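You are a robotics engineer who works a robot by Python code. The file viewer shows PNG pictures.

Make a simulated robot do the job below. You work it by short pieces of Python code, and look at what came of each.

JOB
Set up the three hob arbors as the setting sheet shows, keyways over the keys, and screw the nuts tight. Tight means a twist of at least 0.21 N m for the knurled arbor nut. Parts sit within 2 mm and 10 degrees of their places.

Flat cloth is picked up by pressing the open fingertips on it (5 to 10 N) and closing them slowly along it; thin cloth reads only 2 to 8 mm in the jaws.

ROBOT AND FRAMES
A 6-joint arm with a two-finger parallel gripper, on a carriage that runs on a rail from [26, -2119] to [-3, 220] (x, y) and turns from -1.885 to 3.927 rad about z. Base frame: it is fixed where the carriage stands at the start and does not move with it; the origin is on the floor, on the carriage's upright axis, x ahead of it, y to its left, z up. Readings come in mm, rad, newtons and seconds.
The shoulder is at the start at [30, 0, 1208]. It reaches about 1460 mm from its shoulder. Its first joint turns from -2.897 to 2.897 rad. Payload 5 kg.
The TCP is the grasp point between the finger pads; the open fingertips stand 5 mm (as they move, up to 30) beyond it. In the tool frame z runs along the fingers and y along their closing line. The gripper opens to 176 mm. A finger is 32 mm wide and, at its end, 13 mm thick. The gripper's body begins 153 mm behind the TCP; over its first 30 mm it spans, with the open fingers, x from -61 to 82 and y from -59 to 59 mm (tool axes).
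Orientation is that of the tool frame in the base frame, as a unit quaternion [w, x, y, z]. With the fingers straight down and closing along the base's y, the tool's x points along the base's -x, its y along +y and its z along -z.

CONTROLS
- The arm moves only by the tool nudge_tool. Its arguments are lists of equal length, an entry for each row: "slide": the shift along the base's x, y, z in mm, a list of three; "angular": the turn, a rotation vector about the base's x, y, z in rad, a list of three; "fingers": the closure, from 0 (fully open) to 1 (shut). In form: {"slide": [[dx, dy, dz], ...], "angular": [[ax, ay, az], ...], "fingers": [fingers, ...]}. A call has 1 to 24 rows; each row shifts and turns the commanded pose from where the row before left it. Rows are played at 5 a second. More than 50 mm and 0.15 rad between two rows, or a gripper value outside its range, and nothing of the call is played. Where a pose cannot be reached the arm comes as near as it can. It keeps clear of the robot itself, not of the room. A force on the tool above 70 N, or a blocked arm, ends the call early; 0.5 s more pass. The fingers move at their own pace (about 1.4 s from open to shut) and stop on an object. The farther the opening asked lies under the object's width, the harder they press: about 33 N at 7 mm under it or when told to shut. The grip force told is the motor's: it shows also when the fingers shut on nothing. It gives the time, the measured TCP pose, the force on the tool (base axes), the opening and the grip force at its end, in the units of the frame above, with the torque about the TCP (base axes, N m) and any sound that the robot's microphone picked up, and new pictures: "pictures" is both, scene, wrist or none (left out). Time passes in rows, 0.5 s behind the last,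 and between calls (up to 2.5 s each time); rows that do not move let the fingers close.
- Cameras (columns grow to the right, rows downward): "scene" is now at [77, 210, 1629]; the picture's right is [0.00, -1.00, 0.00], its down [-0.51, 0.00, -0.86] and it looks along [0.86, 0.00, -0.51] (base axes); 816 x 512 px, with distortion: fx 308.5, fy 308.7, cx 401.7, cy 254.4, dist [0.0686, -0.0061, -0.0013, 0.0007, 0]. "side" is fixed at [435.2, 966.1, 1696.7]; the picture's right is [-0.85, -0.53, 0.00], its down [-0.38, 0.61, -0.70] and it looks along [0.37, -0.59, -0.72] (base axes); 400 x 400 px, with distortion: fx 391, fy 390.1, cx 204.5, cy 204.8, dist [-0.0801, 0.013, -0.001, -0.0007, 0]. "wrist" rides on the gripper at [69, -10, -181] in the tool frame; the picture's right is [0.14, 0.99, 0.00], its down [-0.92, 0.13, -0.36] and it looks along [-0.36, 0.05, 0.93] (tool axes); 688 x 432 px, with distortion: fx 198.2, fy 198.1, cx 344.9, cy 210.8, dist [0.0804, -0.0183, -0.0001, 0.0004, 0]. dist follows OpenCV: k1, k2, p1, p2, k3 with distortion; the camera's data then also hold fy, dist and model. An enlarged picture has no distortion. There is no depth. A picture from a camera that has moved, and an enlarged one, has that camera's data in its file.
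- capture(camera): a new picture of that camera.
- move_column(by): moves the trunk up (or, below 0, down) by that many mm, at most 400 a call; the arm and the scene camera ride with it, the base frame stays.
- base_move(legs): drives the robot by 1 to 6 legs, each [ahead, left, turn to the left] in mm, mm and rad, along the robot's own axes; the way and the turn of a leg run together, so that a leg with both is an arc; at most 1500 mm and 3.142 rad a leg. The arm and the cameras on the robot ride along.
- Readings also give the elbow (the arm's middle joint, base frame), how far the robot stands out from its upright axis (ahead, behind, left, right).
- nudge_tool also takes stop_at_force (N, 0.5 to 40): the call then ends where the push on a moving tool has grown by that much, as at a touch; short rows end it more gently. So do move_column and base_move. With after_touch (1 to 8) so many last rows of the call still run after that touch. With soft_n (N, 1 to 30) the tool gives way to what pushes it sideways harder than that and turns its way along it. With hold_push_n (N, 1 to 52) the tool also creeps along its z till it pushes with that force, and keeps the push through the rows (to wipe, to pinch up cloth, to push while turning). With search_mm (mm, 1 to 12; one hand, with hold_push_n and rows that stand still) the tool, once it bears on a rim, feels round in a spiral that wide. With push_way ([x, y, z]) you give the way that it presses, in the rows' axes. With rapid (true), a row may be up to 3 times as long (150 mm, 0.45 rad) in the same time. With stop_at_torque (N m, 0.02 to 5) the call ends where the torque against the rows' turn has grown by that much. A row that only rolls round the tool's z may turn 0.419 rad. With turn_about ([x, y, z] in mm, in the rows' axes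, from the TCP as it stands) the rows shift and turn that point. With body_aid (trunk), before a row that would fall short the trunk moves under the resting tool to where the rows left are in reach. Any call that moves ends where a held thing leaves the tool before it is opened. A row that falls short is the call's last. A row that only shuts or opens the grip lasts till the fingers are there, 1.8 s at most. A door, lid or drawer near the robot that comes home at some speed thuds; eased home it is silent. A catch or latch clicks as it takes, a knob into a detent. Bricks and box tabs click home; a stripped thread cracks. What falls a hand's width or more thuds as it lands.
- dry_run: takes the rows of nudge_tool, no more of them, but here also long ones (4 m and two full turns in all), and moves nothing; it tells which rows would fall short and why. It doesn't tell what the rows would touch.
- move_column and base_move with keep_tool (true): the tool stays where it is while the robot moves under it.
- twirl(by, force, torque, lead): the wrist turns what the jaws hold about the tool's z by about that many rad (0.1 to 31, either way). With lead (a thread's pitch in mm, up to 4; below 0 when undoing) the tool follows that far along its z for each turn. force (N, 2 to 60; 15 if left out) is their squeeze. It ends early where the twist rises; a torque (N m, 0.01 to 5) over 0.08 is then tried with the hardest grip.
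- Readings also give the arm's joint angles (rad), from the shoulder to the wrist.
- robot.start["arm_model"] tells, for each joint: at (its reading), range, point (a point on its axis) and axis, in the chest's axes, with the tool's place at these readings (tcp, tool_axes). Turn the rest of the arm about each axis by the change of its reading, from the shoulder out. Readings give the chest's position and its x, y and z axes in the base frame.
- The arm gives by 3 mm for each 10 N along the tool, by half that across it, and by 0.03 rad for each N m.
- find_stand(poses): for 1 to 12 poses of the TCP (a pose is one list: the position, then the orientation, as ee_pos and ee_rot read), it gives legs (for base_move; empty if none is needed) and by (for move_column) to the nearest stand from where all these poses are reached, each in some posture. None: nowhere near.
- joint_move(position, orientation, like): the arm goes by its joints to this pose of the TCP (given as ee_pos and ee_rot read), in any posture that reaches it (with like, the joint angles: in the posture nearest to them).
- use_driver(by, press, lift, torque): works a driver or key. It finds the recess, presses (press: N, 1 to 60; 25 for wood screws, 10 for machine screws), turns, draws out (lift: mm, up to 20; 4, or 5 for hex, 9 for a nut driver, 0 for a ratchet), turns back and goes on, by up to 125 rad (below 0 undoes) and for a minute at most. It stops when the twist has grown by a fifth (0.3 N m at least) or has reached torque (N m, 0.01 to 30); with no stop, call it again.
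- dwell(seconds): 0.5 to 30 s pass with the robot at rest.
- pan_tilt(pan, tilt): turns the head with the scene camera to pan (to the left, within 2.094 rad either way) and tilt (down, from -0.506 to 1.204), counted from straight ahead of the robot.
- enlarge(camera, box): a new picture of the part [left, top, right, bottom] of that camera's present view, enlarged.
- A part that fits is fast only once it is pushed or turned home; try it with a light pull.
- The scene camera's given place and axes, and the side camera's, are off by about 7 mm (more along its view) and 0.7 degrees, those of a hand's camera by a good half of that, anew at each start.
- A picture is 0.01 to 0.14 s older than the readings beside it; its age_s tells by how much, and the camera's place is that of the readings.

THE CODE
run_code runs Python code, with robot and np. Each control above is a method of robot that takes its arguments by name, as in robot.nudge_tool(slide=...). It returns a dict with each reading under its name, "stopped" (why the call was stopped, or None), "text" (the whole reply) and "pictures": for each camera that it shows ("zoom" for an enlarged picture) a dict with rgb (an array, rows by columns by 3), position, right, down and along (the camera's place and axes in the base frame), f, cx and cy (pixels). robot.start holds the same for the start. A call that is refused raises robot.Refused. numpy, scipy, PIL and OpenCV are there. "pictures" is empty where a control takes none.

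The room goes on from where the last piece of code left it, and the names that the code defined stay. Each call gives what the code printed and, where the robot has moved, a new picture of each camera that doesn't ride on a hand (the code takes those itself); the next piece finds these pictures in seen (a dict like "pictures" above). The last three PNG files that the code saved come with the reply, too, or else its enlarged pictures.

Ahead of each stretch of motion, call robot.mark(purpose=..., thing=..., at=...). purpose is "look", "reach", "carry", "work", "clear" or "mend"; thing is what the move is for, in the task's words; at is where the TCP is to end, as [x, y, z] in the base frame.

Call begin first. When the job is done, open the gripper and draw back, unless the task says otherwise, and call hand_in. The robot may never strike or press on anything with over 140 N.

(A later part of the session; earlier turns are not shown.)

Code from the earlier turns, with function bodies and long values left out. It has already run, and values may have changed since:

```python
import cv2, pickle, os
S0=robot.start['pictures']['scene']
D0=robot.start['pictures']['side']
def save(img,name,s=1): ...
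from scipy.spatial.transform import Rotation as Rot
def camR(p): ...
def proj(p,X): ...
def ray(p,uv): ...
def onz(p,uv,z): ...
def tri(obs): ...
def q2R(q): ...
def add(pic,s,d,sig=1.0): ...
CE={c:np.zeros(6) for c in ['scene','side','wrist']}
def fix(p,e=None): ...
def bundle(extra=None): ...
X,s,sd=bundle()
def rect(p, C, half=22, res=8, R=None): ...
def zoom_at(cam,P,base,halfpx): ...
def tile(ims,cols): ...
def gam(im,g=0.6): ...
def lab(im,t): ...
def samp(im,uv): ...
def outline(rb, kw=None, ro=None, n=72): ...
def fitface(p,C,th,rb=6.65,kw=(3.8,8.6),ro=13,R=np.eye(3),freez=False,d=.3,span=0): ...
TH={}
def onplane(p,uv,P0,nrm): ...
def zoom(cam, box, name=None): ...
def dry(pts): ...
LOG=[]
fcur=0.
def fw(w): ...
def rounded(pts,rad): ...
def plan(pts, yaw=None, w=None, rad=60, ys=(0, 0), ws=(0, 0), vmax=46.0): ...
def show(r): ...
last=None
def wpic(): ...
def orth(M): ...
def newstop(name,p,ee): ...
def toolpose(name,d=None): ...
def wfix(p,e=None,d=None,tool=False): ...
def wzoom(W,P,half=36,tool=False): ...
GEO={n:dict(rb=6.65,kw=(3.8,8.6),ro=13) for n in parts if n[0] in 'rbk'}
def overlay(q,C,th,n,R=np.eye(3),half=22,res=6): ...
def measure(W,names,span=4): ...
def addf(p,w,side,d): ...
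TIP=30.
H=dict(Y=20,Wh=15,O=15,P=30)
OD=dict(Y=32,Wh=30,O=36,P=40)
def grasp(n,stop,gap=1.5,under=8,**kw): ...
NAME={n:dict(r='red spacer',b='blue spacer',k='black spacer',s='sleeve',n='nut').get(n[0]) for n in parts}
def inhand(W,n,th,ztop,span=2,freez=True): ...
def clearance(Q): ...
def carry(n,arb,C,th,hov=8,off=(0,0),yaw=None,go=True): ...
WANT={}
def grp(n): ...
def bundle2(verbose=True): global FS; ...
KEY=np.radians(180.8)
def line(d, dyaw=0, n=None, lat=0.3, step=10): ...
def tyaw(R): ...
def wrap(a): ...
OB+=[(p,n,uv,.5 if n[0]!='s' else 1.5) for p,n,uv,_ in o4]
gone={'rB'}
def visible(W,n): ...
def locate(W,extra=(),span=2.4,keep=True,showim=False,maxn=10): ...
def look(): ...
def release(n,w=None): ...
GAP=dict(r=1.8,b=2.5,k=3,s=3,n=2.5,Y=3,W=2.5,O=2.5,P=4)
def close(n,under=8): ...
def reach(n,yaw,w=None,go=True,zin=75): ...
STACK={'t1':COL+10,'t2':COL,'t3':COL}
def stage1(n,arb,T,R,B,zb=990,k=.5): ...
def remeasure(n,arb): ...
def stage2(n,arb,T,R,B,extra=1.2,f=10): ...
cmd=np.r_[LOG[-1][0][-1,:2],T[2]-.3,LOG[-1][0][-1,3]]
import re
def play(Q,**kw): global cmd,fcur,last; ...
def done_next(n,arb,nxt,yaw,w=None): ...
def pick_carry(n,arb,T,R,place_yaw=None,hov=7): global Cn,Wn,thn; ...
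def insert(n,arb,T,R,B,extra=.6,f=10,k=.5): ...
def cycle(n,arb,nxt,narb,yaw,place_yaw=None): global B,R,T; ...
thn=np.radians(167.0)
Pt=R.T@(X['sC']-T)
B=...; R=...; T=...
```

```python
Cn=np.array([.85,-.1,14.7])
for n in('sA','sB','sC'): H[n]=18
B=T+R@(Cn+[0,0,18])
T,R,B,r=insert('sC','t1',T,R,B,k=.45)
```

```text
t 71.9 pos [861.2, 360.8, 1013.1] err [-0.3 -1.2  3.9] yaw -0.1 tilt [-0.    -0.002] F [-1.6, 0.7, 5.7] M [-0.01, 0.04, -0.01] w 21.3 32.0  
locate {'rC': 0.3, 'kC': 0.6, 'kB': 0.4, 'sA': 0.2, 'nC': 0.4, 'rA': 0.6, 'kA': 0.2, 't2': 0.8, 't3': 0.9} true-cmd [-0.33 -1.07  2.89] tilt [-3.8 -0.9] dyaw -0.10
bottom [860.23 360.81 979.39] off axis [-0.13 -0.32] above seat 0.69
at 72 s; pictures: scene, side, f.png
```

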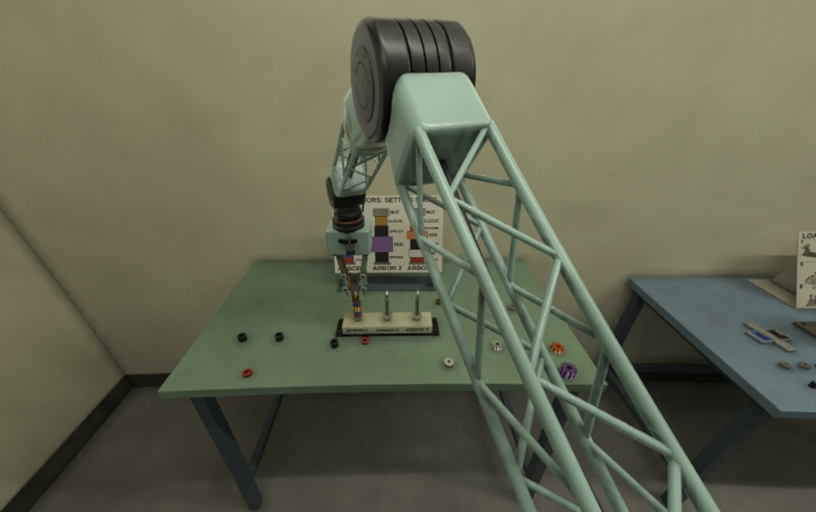

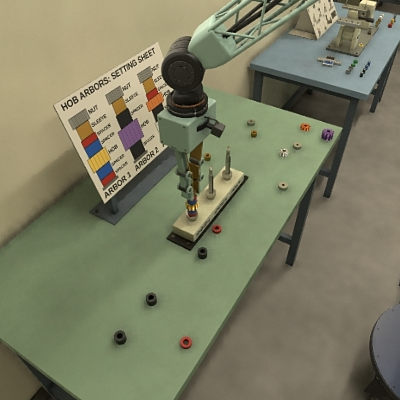

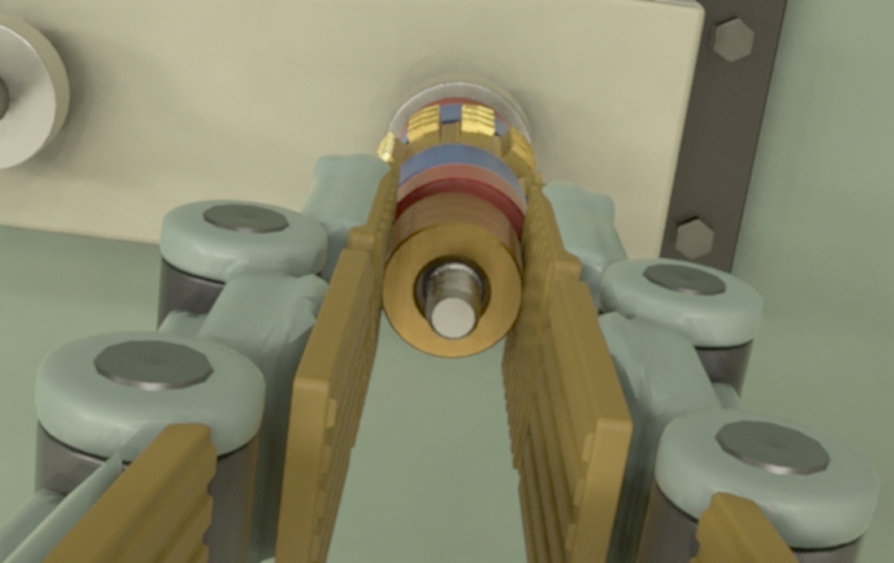

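```python
s,sd=bundle2(verbose=False)
print('wrist',CE['wrist'][:3],CE['wrist'][3:]*1000,[X[t].round(2) for t in('t1','t2','t3','c1','c2','nC')])
T,R=done_next('sC','t1','nC',0)
```

```text
wrist [ 2.461  1.622 -4.521] [0.119 1.667 5.53 ] [array([ 860.49,  361.08, 1009.1 ]), array([ 861.72,  261.12, 1009.1 ]), array([ 862.99,  161.17, 1009.1 ]), array([860.48, 361.08, 909.76]), array([861.72, 261.07, 909.76]), array([708.87,  70.33, 861.91])]
t 73.3 pos [861.2, 360.7, 1013.0] err [-0.3 -1.3  3.8] yaw -0.1 tilt [-0.    -0.002] F [0.1, 0.4, -0.6] M [-0.02, -0.03, -0.04] w 39.6 0.2  
rows 14 clear 15.4 fwd 60.0
t 76.4 pos [710.9, 70.7, 879.5] err [ 1.7 -0.2 -0.1] yaw -0.0 tilt [-0.002  0.   ] F [0.2, 0.1, -0.2] M [0.01, -0.03, 0.0] w 51.5 0.2  
locate {'nC': 0.1, 'nB': 0.2, 'rC': 0.9, 'kC': 0.7} true-cmd [ 1.52 -0.74 -0.06] tilt [-2.3  1. ] dyaw -0.06
part in tool [ 1.78  0.12 17.64] tip gap 2.4
at 76 s; pictures: scene, side, f.png
```

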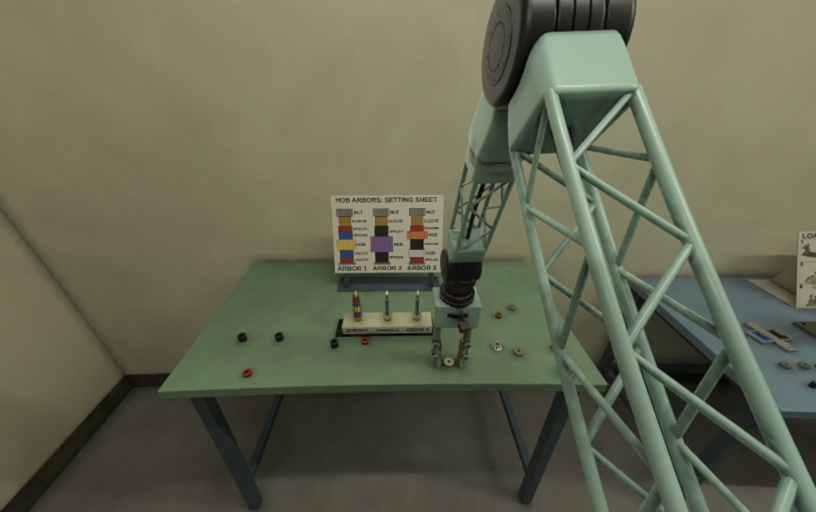

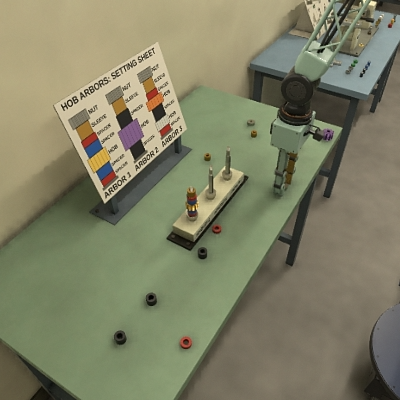

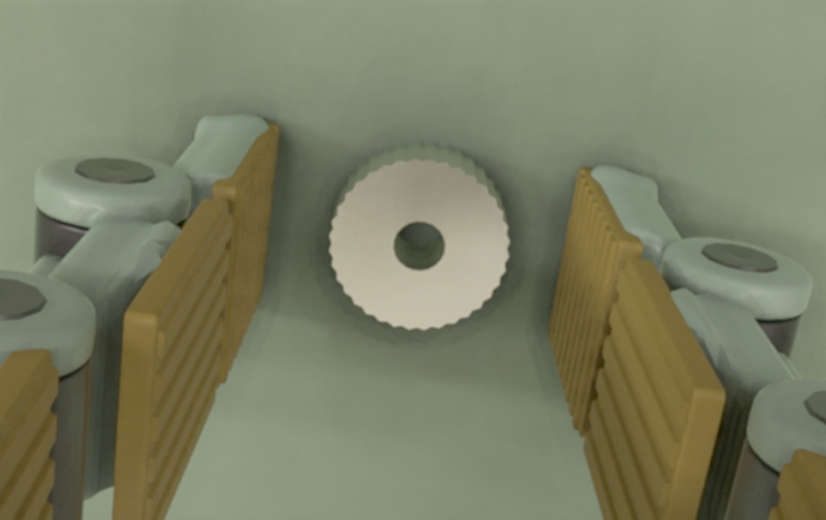

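```python
TAB=847.9; COL=909.5; STACK={'t1':COL+88,'t2':COL,'t3':COL}
def close(n,under=8,shift=None):
    if shift is None: return play(np.array([np.r_[cmd,fcur],np.r_[cmd,fw(OD[n]-under)]]))
    c=cmd+np.r_[shift,0,0]
    return play(np.array([np.r_[cmd,fcur],np.r_[c,fw(OD[n]+14)],np.r_[c,fw(OD[n]+7)],np.r_[c,fw(OD[n]-under)]]))
def pick_carry(n,arb,T,R,place_yaw=None,hov=7):
    global Cn,thn,Wn
    Pt=R.T@(X[n]-T); gone.add(n)
    close(n,shift=(R@np.array([Pt[0],Pt[1],0]))[:2] if n[0]=='n' and abs(Pt[0])>.4 else None)
    W=look()
    if n[0]=='s': Pt[2]-=.7
    Cn,th1,im,p=inhand(W,n,TH[n]-tyaw(R),Pt[2],freez=False,span=2.4)
    keyed=GEO[n]['kw'] is not None
    th0=TH[n]-tyaw(R); thn=th0 if abs(wrap(th1-th0))<.09 else th1
    WANT[n]=np.degrees(wrap(KEY-TH[n])) if keyed else 0
    carry(n,arb,Cn,thn,hov=hov,off=(0,.4),yaw=None if keyed else place_yaw)
    Wn=look(); i=arb[1]
    C2,th2,im2,p=inhand(Wn,n,thn,Cn[2],freez=False,span=2.4)
    Cn=(C2*2+Cn)/3; thn=thn+wrap(th2-thn)*.65
    T,R=locate(Wn,[t for t in('t1','t2','t3') if t!=arb and t not in capped],showim=False)
    B=T+R@(Cn+[0,0,H[n]]); print('bottom',B.round(2),'delta',(X[arb]-B).round(2),'dyaw %.1f'%np.degrees(wrap(KEY-thn-tyaw(R))),'kw before %.1f'%np.degrees(th0))
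    p=wzoom(Wn,[0,0,50],44,tool=True)
    save(np.hstack([im,im2]),'m.png'); save(gam(p['rgb']),'f.png',1.3)
    return T,R,B
capped=set()
T,R,B=pick_carry('nC','t1',T,R,place_yaw=0,hov=6)
```

```text
t 77.7 pos [708.9, 70.0, 879.7] err [ 1.5 -1.1  0.1] yaw 0.0 tilt [-0.002  0.002] F [0.4, 0.3, -0.1] M [-0.01, 0.01, -0.03] w 30.2 31.7  
in hand nC [-0.65 -0.08 17.64] keyway rel -1.2 sc 10.8
rows 11 clear 5.6 yaw 0.0 tgt [ 859.8  361.6 1046.7] back 70.0
t 80.4 pos [858.5, 361.2, 1046.8] err [-1.3 -0.4  0.1] yaw -0.0 tilt [-0.002  0.   ] F [-0.2, -0.1, -0.7] M [0.02, -0.08, -0.05] w 30.2 31.9  
in hand nC [-0.64 -0.08 17.64] keyway rel 3.5 sc 9.2
locate {'rC': 0.3, 'kC': 0.3, 'kB': 0.2, 'sA': 0.1, 'rA': 0.0, 'kA': 0.6, 'Wh': 0.4, 'sB': 0.2, 't2': 0.1, 't3': 0.7} true-cmd [-1.32 -0.7  -0.53] tilt [-1.6 -0.5] dyaw -0.05
bottom [ 859.12  360.77 1014.57] delta [ 1.37  0.31 -5.46] dyaw 178.5 kw before 0.1
at 80 s; pictures: scene, side, m.png, f.png
```

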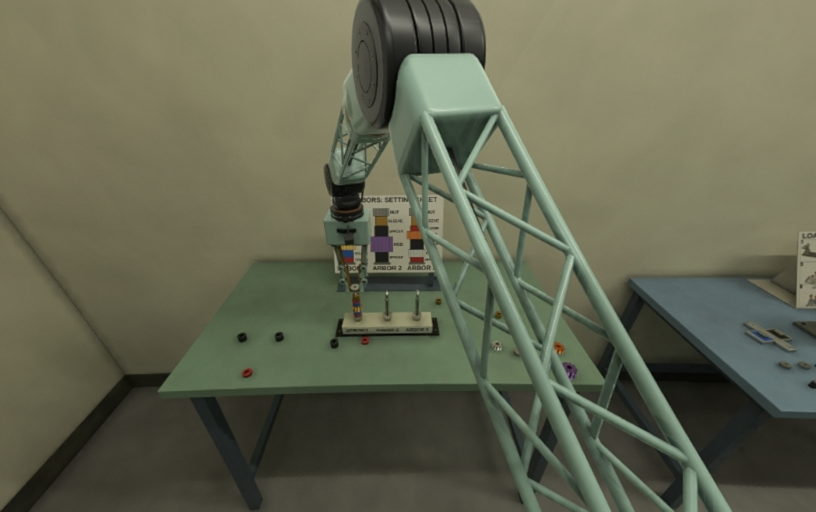

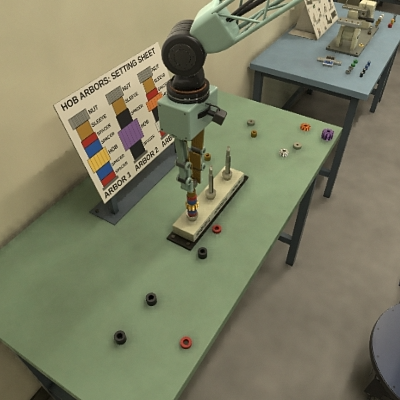

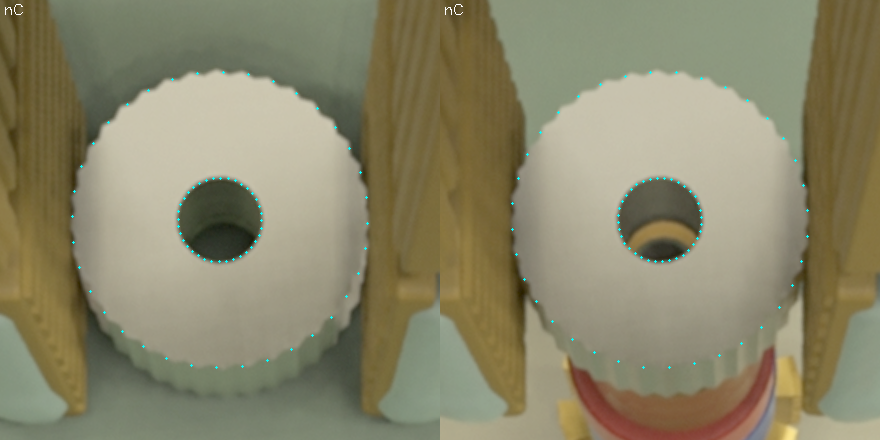

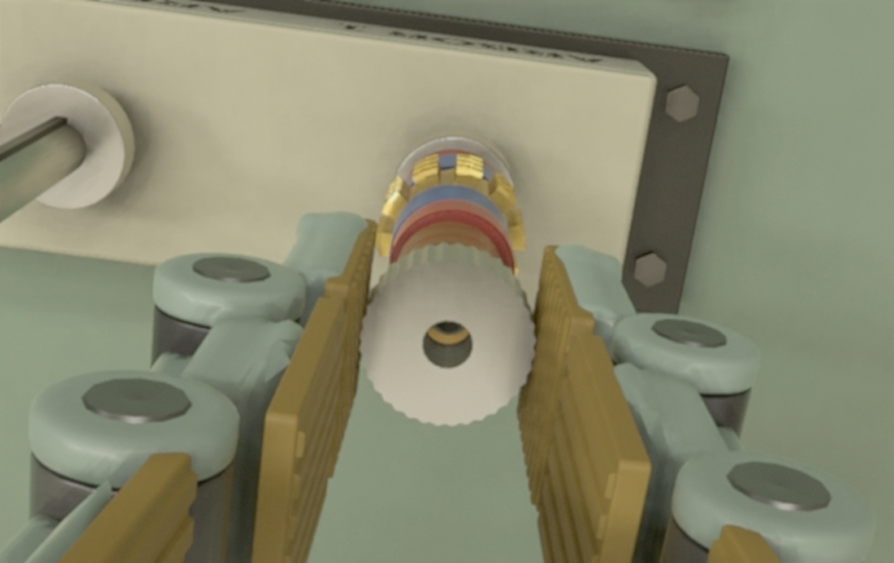

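```python
def setnut(n,arb,T,R,B,k=.35,depth=7):
    d=X[arb]-B; e=(T-cmd[:3]); d[:2]+=(e[:2]-np.array([-.2,-.4]))*k; d[2]-=depth
    robot.mark(purpose='carry',thing='nut',at=[float(v) for v in (cmd[:3]+d+[0,0,depth-2]).round(1)])
    r=play(line(d,0,lat=2,step=2),stop_at_force=4)
    W=look(); T,R=locate(W,[t for t in('t1','t2','t3') if t!=arb and t not in capped])
    C2,_,im,p=inhand(W,n,0,Cn[2],freez=False)
    B=T+R@(C2+[0,0,H[n]]); print('bottom',B.round(2),'off axis',(B-X[arb]).round(2))
    save(gam(p['rgb']),'f.png',1.3)
    p=zoom_at('side',X[arb],D0,25); save(gam(p['rgb'],.8),'d.png',1.6)
    return T,R,B,r
T,R,B,r=setnut('nC','t1',T,R,B)
print(r['text'])
```

```text
t 82.7 pos [860.0, 360.8, 1033.4] err [-0.8 -1.  -0.9] yaw 0.0 tilt [-0.002  0.002] F [-0.6, 0.5, 0.5] M [-0.02, 0.02, -0.04] w 30.2 31.8 STOP stopped in row 8: the force on the tool changed by as much as was asked; the commanded pose now lies on the row's line, as far along as the tool got 
locate {'rC': 0.3, 'kC': 0.7, 'kB': 0.6, 'sA': 0.1, 'rA': 0.3, 'kA': 0.2, 'sB': 0.3, 't2': 0.6, 't3': 0.5} true-cmd [-1.   -0.65  0.59] tilt [-1.4  1. ] dyaw -0.06
in hand nC [-0.43 -0.08 17.64] keyway rel 3.7 sc 8.4
bottom [ 860.2   361.07 1003.23] off axis [-0.28 -0.02 -5.88]
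clock: 82.7
ee_pos: [860.0, 360.8, 1033.4]
ee_rot: [-0.001, 0.0, 1.0, 0.001]
ft_force: [-0.6, 0.5, 0.5]
moment: [-0.02, 0.02, -0.04]
gripper_width: 30.2
finger_force: 31.8
joint angles: [-0.41, 0.819, 0.0, 1.408, 0.002, 0.915, 0.408]
elbow: [493.4, 202.6, 1618.7]
joints allow a turn about the tool's z of: [2.618, -3.316]
trunk travel left (down, up): [-175.0, 175.0]
robot x, y, heading: [1.3, 0.8, -0.007]
stands out: [929.0, 247.0, 452.0, 2351.0]
chest position: [-0.3, 0.2, 1207.9]
chest axes: [[1.0, 0.0, 0.0001], [0.0, 1.0, 0.0], [-0.0001, 0.0, 1.0]]
head pan, tilt: [0.0, 0.541]
stopped in row 8: the force on the tool changed by as much as was asked; the commanded pose now lies on the row's line, as far along as the tool got
at 83 s; pictures: scene, side, f.png, d.png
```

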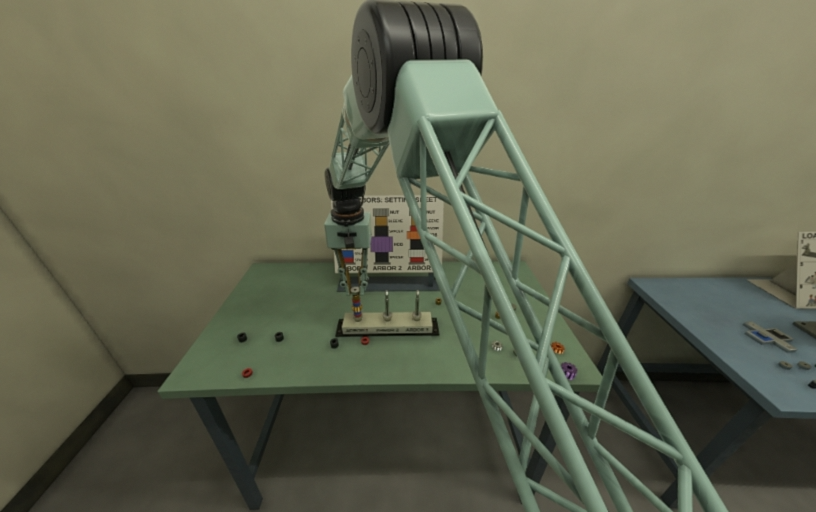

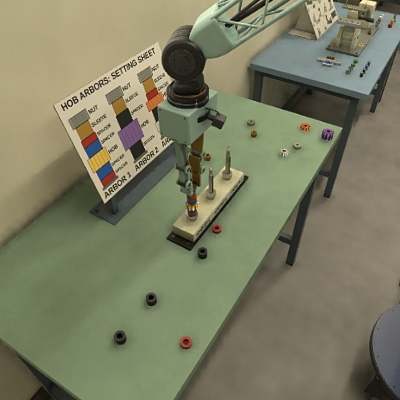

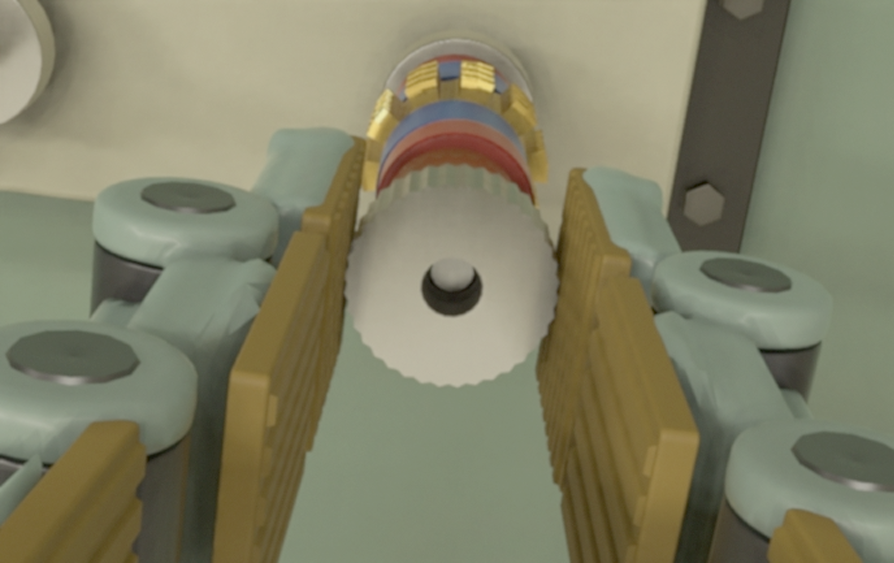

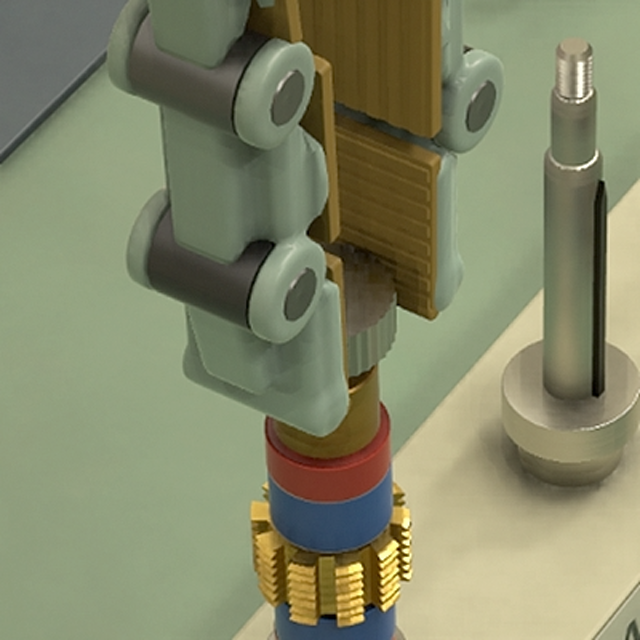

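```python
robot.mark(purpose='work',thing='nut',at=[860.4,361.1,1029.0])
r=robot.twirl(by=31,force=15,torque=0.32,lead=1.25); last=r
print(r['text'])
cmd=np.r_[r['ee_pos'],tyaw(q2R(r['ee_rot']))]; fcur=fw(r['gripper_width'])
W=look(); T,R=locate(W,['t2','t3'])
p=wzoom(W,[0,0,20],40,tool=True); save(gam(p['rgb']),'f.png',1.3)
p=zoom_at('side',X['t1'],D0,25); save(gam(p['rgb'],.8),'d.png',1.6)
```

```text
clock: 151.0
ee_pos: [860.2, 361.0, 1030.1]
ee_rot: [0.0, 0.911, 0.413, 0.004]
ft_force: [-0.4, -1.3, 0.2]
mean force: [-0.16, -0.02, 0.18]
moment: [0.0, 0.01, 0.02]
gripper_width: 45.1
finger_force: 0.1
joint angles: [-0.412, 0.82, 0.0, 1.415, -0.003, 0.901, 2.702]
elbow: [491.4, 202.3, 1619.2]
trunk travel left (down, up): [-175.0, 175.0]
robot x, y, heading: [1.3, 0.8, -0.007]
stands out: [930.0, 247.0, 452.0, 2351.0]
chest position: [-0.2, 0.2, 1207.9]
chest axes: [[1.0, 0.0, 0.0], [0.0, 1.0, 0.0], [0.0, 0.0, 1.0]]
head pan, tilt: [0.0, 0.541]
fingers rolled: 21.118
strokes: 8
locate {'kC': 9.8, 'kB': 2.4, 'rA': 3.4, 't2': 1.0} true-cmd [-0.69  0.96 -2.8 ] tilt [5.8 4.2] dyaw 0.04
at 151 s; pictures: scene, side, f.png, d.png
```

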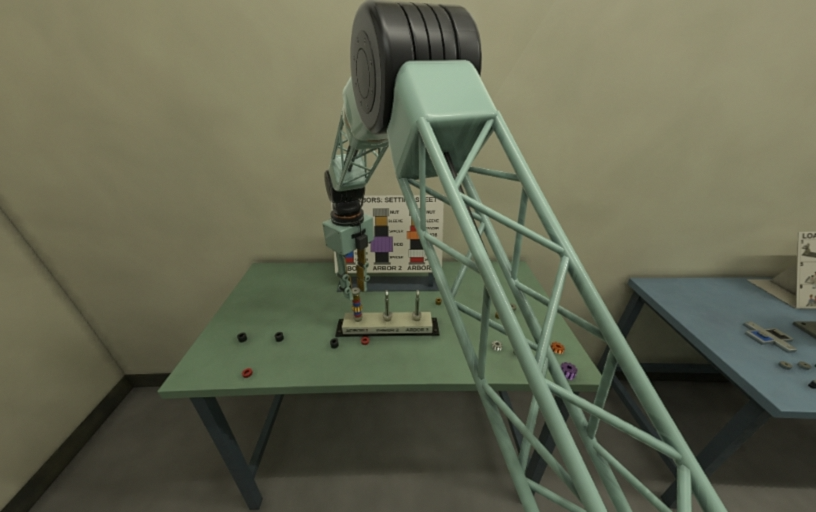

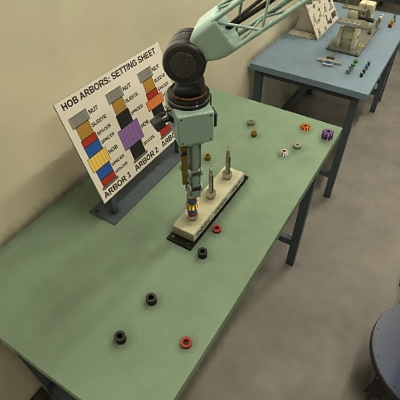

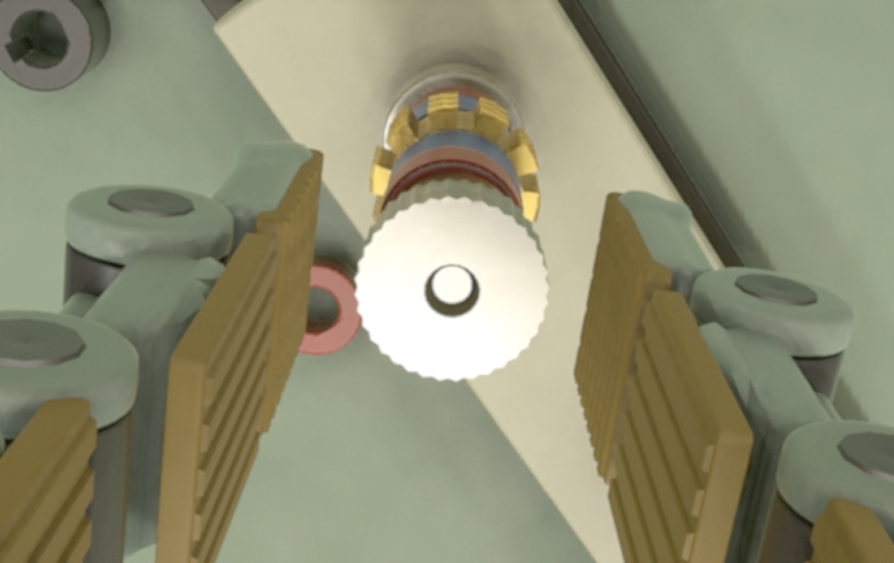

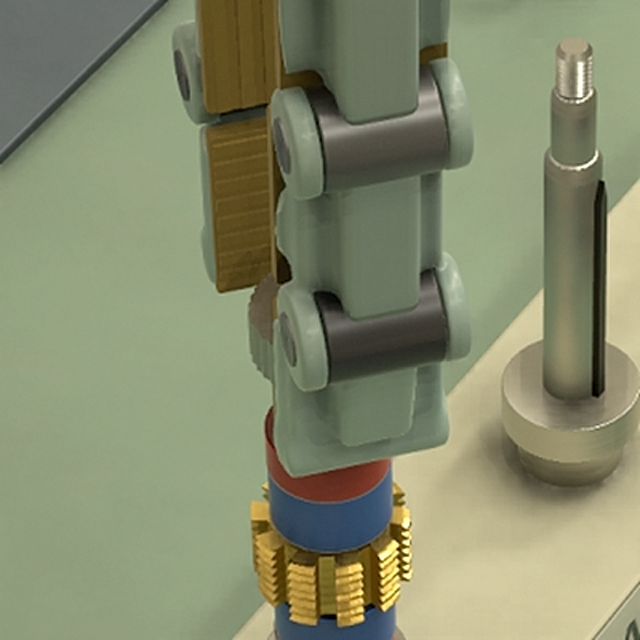

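```python
print(r['stopped'])
OB[:]=[o for o in OB if o[0].get('stop')!=W['stop']]
robot.mark(purpose='work',thing='nut',at=[860.4,361.1,1028.5])
r=robot.twirl(by=20,force=15,torque=0.32,lead=1.25); last=r
print(r['text']); print(r['stopped'])
cmd=np.r_[r['ee_pos'],tyaw(q2R(r['ee_rot']))]; fcur=fw(r['gripper_width'])
W=look()
p=wzoom(W,[0,0,20],40,tool=True); save(gam(p['rgb']),'f.png',1.3)
p=zoom_at('side',X['t1'],D0,25); save(gam(p['rgb'],.8),'d.png',1.6)
p=zoom_at('scene',X['t1']-[0,0,30],S0,30); save(gam(p['rgb'],.8),'s.png',1.2)
```

```text
None
clock: 182.2
ee_pos: [860.4, 360.6, 1029.5]
ee_rot: [0.009, -0.116, 0.993, 0.0]
ft_force: [-0.2, 0.0, 0.6]
mean force: [-0.03, -0.03, -0.25]
moment: [0.01, 0.01, 0.02]
gripper_width: 45.2
finger_force: 0.1
joint angles: [-0.412, 0.817, 0.0, 1.426, -0.007, 0.881, 0.18]
elbow: [491.8, 199.8, 1619.0]
trunk travel left (down, up): [-175.0, 175.0]
robot x, y, heading: [1.3, 0.8, -0.007]
stands out: [924.0, 247.0, 452.0, 2351.0]
chest position: [-0.2, 0.2, 1207.9]
chest axes: [[1.0, 0.0, 0.0], [0.0, 1.0, 0.0], [0.0, 0.0, 1.0]]
head pan, tilt: [0.0, 0.541]
fingers rolled: 4.398
strokes: 4
stopped: the twist at the wrist rose to the torque asked for
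the twist at the wrist rose to the torque asked for
at 182 s; pictures: scene, side, f.png, d.png, s.png
```

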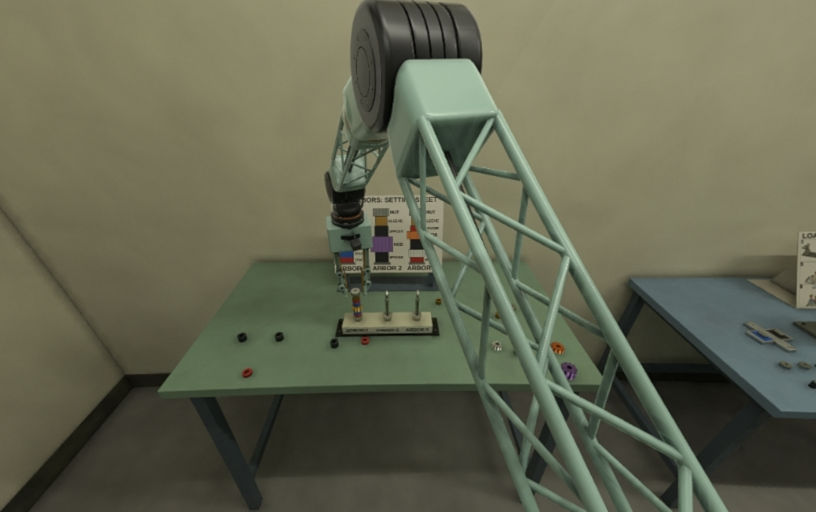

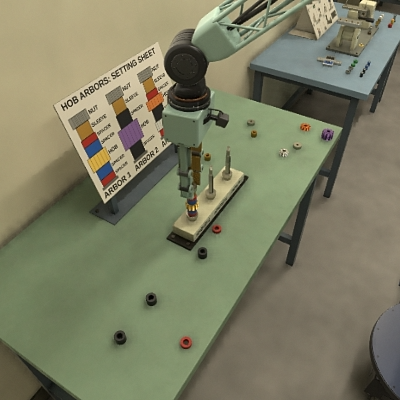

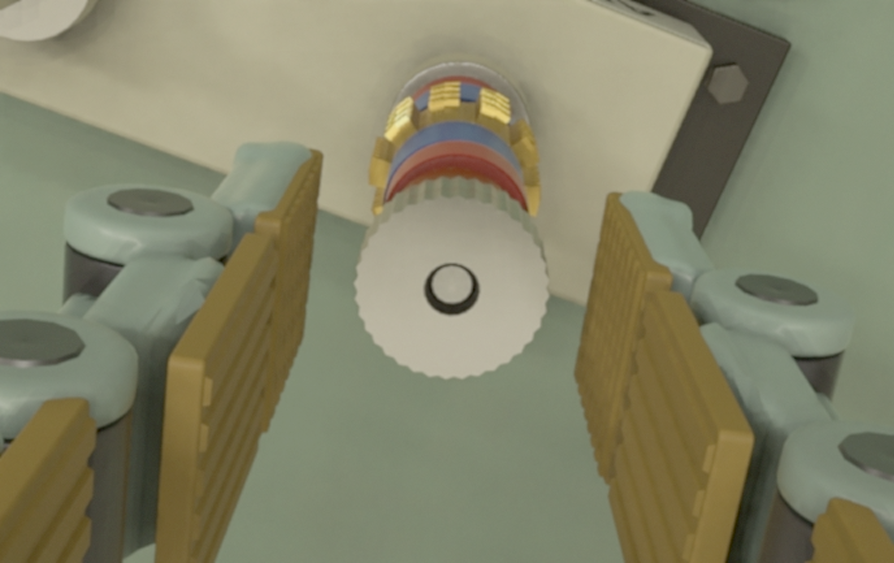

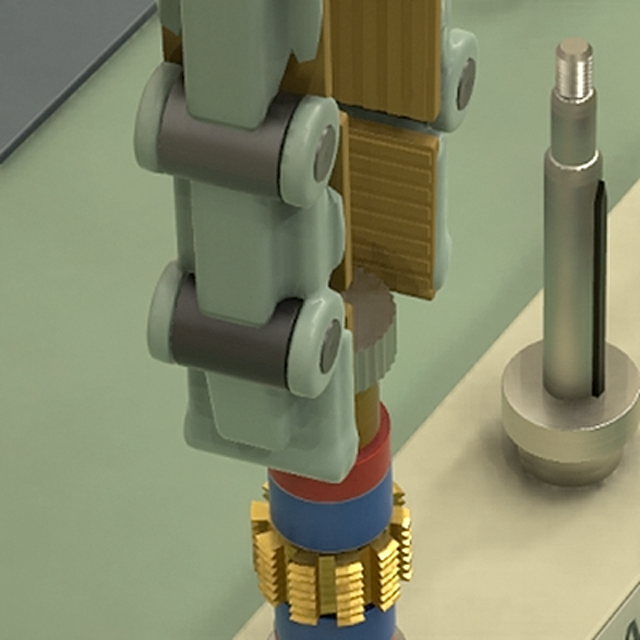

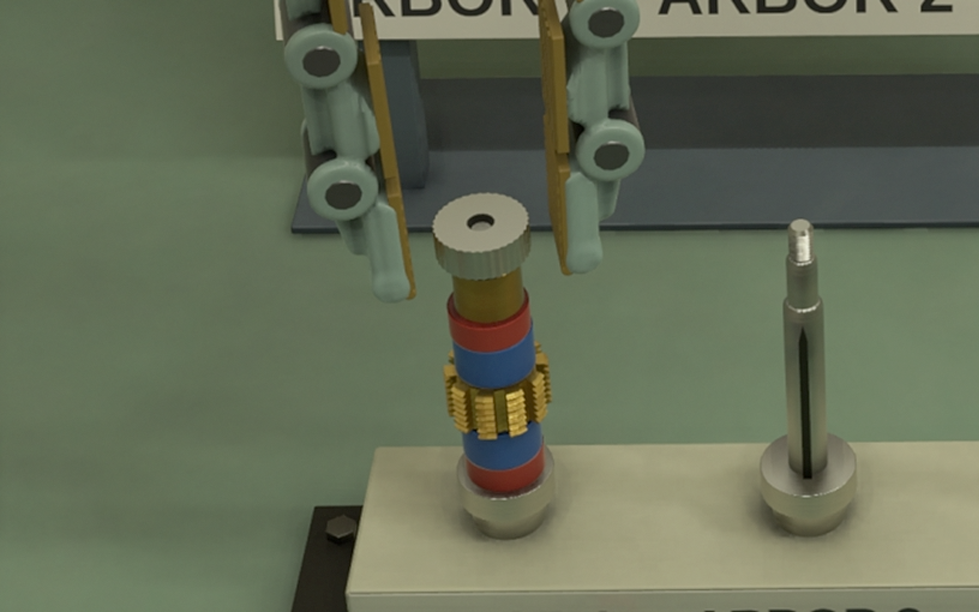

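```python
capped.add('t1')
T,R=locate(W,['t2','t3'],span=4,keep=False,showim=False)
PEND=np.zeros(3)
def level(R,aim=(-.002,0.0)):
    global PEND
    z=R[:,2]; zt=np.array([aim[0],aim[1],-1.]); PEND=np.cross(z,zt); print('level by',PEND)
def play(Q,**kw):
    global cmd,fcur,last,PEND
    D=np.diff(Q,axis=0); A=np.zeros((len(D),3)); A[:,2]=D[:,3]
    if np.any(PEND):
        m=min(2,len(D)); A[:m]+=PEND/m; PEND=np.zeros(3)
    for i in range(0,len(D),24):
        d=D[i:i+24]
        r=robot.nudge_tool(slide=d[:,:3].tolist(),angular=A[i:i+24].tolist(),fingers=[float(np.clip(f,0,1)) for f in Q[i+1:i+25,4]],**kw)
        last=r; LOG.append((Q,kw,r))
        cmd=Q[min(i+24,len(D)),:4].copy(); fcur=float(Q[min(i+24,len(D)),4])
        if r['stopped']:
            m=re.search(r'row (\d+)',r['stopped']); k=i+int(m.group(1)) if m else len(D)
            a,b=Q[k-1],Q[k]; v=b[:3]-a[:3]
            t=np.clip((np.array(r['ee_pos'])-a[:3])@v/max(v@v,1e-9),-1,1) if v@v>1e-6 else 1
            cmd=(a+(b-a)*t)[:4]; fcur=float(b[4]); break
    show(r)
    extra=[l for l in r['text'].split('\n') if any(w in l.lower() for w in('sound','heard','click','thud','crack'))]
    if extra: print(extra)
    return r
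def clearance(Q):
    t=np.linspace(0,len(Q)-1,400); D=np.stack([np.interp(t,np.arange(len(Q)),Q[:,k]) for k in range(5)],1); m=1e9
    for a in('t1','t2','t3'):
        rr,up=(15,3) if a in capped else (7,0)
        d=X[a][:2]-D[:,:2]; c,s=np.cos(D[:,3]),np.sin(D[:,3]); u=np.abs(c*d[:,0]+s*d[:,1]); v=np.abs(-s*d[:,0]+c*d[:,1])
        k=(u<20+rr+10)&(v<88*(1-D[:,4])+31+rr+10)
        if k.any(): m=min(m,(D[k,2]-32-X[a][2]-up).min())
    return round(float(m),1)
def reach(n,yaw,w=None,go=True,zin=75):
    w=w or OD[n]+22
    tgt=np.r_[X[n][:2],TAB+TIP+GAP[n[0]]]+[0,.6,0]
    top=X['t1'][2]+32+28; d=tgt[:2]-cmd[:2]; L=np.linalg.norm(d); u=d/L; zt=max(top,cmd[2]+55)
    for fwd in np.arange(60,500,10.):
        b=min(fwd,L)
        pts=[np.r_[cmd[:2],zt],np.r_[cmd[:2]+u*b,zt],tgt+[0,0,zin],tgt]
        rad=[22,60,35]
        if b>=L-25: pts=[pts[0],np.r_[tgt[:2],zt],tgt]; rad=[22,30]
        Q=plan(pts,yaw=yaw,w=w,rad=rad,ys=(25,50),ws=(max(top-20-cmd[2],20),90),vmax=44)
        k=np.argmax(Q[:,2]>=top-18)
        Qc=Q[k:]
        if clearance(Qc)>8 or b>=L-25: break
    Q=np.vstack([Q[:-1],Q[-1]*.8+Q[-2]*.2,Q[-1]])
    print('rows',len(Q)-1,'clear',clearance(Qc),'fwd',b)
    if not go: return Q
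    assert clearance(Qc)>6
    robot.mark(purpose='reach',thing=NAME[n],at=[float(v) for v in tgt.round(1)])
    return play(Q)
cmd=np.r_[T,tyaw(R)]; print(cmd)
print(reach('kC',0,go=False).round(2))
```

```text
locate {'rC': 0.1, 'kC': 0.4, 'kB': 0.3, 'sA': 0.1, 'rA': 0.2, 'kA': 0.2, 't2': 0.3, 't3': 0.1} true-cmd [ 0.06  0.61 -0.45] tilt [16.8  1.1] dyaw 0.17
[ 860.455  361.211 1029.051    0.236]
rows 10 clear 15.1 fwd 70.0
[[ 860.46  361.21 1029.05    0.24    0.74]
 [ 860.46  361.21 1044.      0.24    0.74]
 [ 857.24  364.14 1077.25    0.21    0.74]
 [ 827.16  391.48 1082.74    0.17    0.74]
 [ 804.93  411.7  1054.25    0.13    0.73]
 [ 794.94  420.77 1013.82    0.08    0.73]
 [ 787.3   427.73  972.4     0.04    0.73]
 [ 783.74  430.96  930.01    0.      0.73]
 [ 783.63  431.06  893.71    0.      0.73]
 [ 783.63  431.06  883.46    0.      0.73]
 [ 783.63  431.06  880.9     0.      0.73]]
at 182 s; pictures: 427_zoom.png, 428_zoom.png, 429_zoom.png
```

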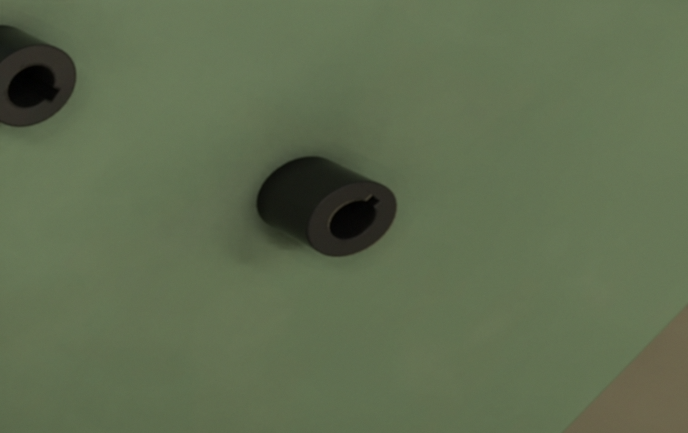

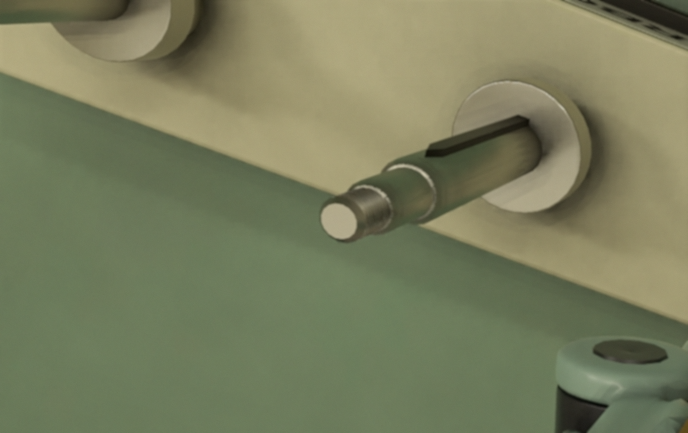

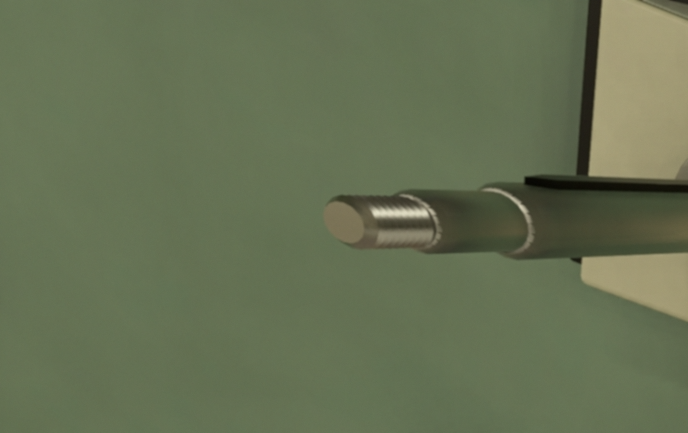

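```python
level(R,(0,0))
r=reach('kC',0)
W=look(); T,R=locate(W); print('part in tool',(R.T@(X['kC']-T)).round(2),'tip gap %.1f'%(T[2]-30-TAB), r['joint angles'])
p=wzoom(W,[0,0,15],40,tool=True); save(gam(p['rgb']),'f.png',1.2)
```

```text
level by [-0.001  0.017  0.   ]
rows 10 clear 15.1 fwd 70.0
t 184.7 pos [784.0, 430.8, 882.3] err [ 0.4 -0.3  1.4] yaw 0.3 tilt [-0.002 -0.008] F [-0.3, -0.3, 0.8] M [0.03, -0.01, -0.01] w 47.1 0.2  
locate {'kC': 0.1, 'kB': 0.3, 'rA': 0.2, 'kA': 0.3} true-cmd [-0.3  -0.38  1.38] tilt [-2.1 -7.5] dyaw 0.28
part in tool [-0.33 -0.12 14.4 ] tip gap 4.4 [-0.522, 0.929, 0.0, 1.557, -0.009, 0.66, 0.522]
at 185 s; pictures: scene, side, f.png
```

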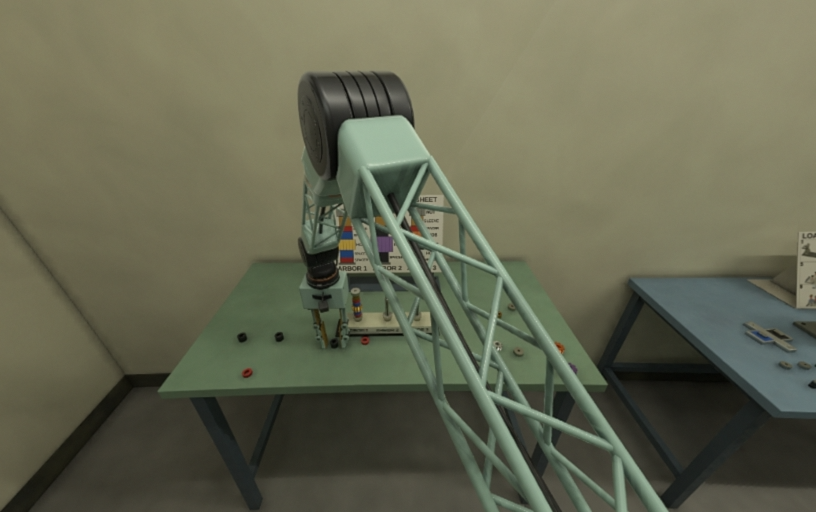

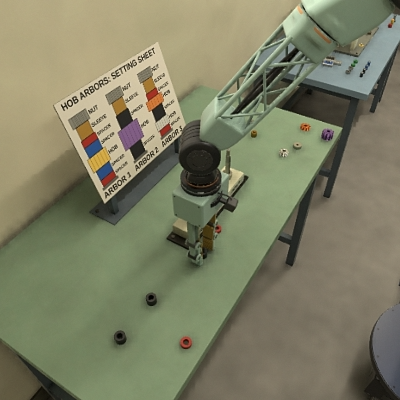

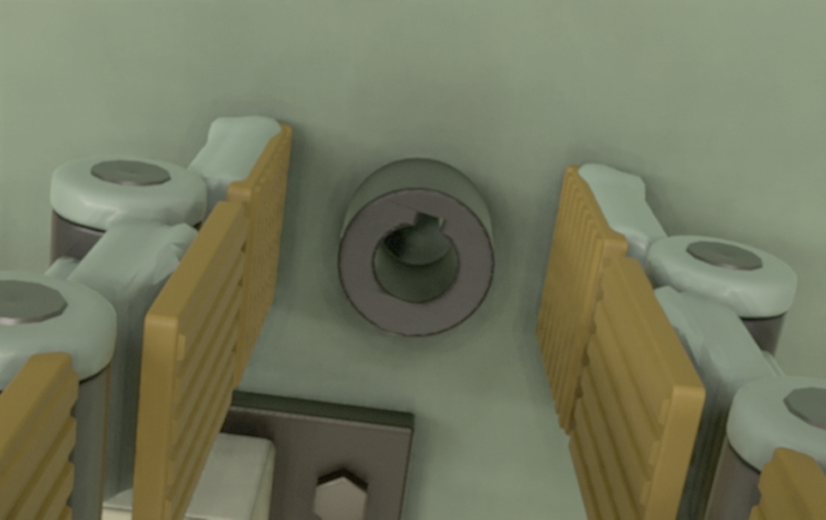

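```python
def carry(n,arb,C,th,hov=8,off=(0,0),yaw=None,go=True):
    y=np.degrees(KEY-th) if yaw is None else yaw
    y=y+360*np.round((np.degrees(cmd[3])+WANT.get(n,0)-y)/360)
    Rz=Rot.from_euler('z',y,degrees=True).as_matrix()@np.diag([-1.,1,-1])
    tgt=X[arb]+[off[0],off[1],hov]-Rz@np.array([C[0],C[1],C[2]+H[n]])
    d=tgt[:2]-cmd[:2]; L=np.linalg.norm(d); u=d/L
    need=tgt[2]-32-X[arb][2]-.3
    for back in np.arange(70,700,10.):
        b=min(back,L)
        pts=[cmd[:3]+[0,0,50],np.r_[tgt[:2]-u*b,tgt[2]+20],np.r_[tgt[:2],tgt[2]+20],tgt]
        if b>=L-5: pts=pts[1:]; pts[0][:2]=cmd[:2]
        Q=plan(pts,yaw=y,rad=[45,70,30][-(len(pts)-1):] if b<L-5 else [40,30],ys=(35,12),vmax=44)
        if clearance(Q)>need or b>=L-5: break
    Q=np.vstack([Q[:-1],Q[-1]*.8+Q[-2]*.2,Q[-1]])
    print('rows',len(Q)-1,'clear',clearance(Q),'yaw',round(y,1),'tgt',tgt.round(1),'back',b,'of',L.round())
    if not go: return Q
    assert clearance(Q)>need-1.5
    robot.mark(purpose='carry',thing=NAME[n],at=[float(v) for v in tgt.round(1)])
    return play(Q)
TH['kC']=np.radians(170.5)
T,R,B=pick_carry('kC','t2',T,R); print(last['joint angles'])
```

```text
t 185.7 pos [784.0, 430.8, 882.2] err [ 0.4 -0.3  1.3] yaw 0.3 tilt [-0.002 -0.008] F [-0.3, 0.3, -0.5] M [-0.01, 0.0, 0.02] w 25.8 22.4  
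in hand kC [-0.43 -0.88 14.4 ] keyway rel 169.8 sc 4.9
rows 10 clear 9.4 yaw 10.6 tgt [ 861.1  262.3 1050.5] back 120.0 of 186.0
t 188.2 pos [861.5, 262.4, 1052.0] err [0.4 0.1 1.5] yaw 10.6 tilt [ 0.002 -0.004] F [0.2, 0.7, -0.7] M [-0.01, 0.0, -0.01] w 25.8 31.7  
in hand kC [-0.23 -0.17 14.4 ] keyway rel 171.7 sc 7.6
locate {'rC': 0.1, 'sA': 0.5, 'kB': 0.3, 'Wh': 0.5, 'sB': 0.2, 'rA': 0.1, 'nA': 0.5, 'kA': 0.1, 't3': 0.4} true-cmd [ 0.15 -0.14  2.23] tilt [ 1.3 -3.6] dyaw 0.03
bottom [ 861.7   261.69 1018.34] delta [ 0.02 -0.58 -9.23] dyaw -1.0 kw before 170.2
[-0.307, 0.757, 0.0, 1.499, -0.003, 0.885, 0.124]
at 188 s; pictures: scene, side, m.png, f.png
```

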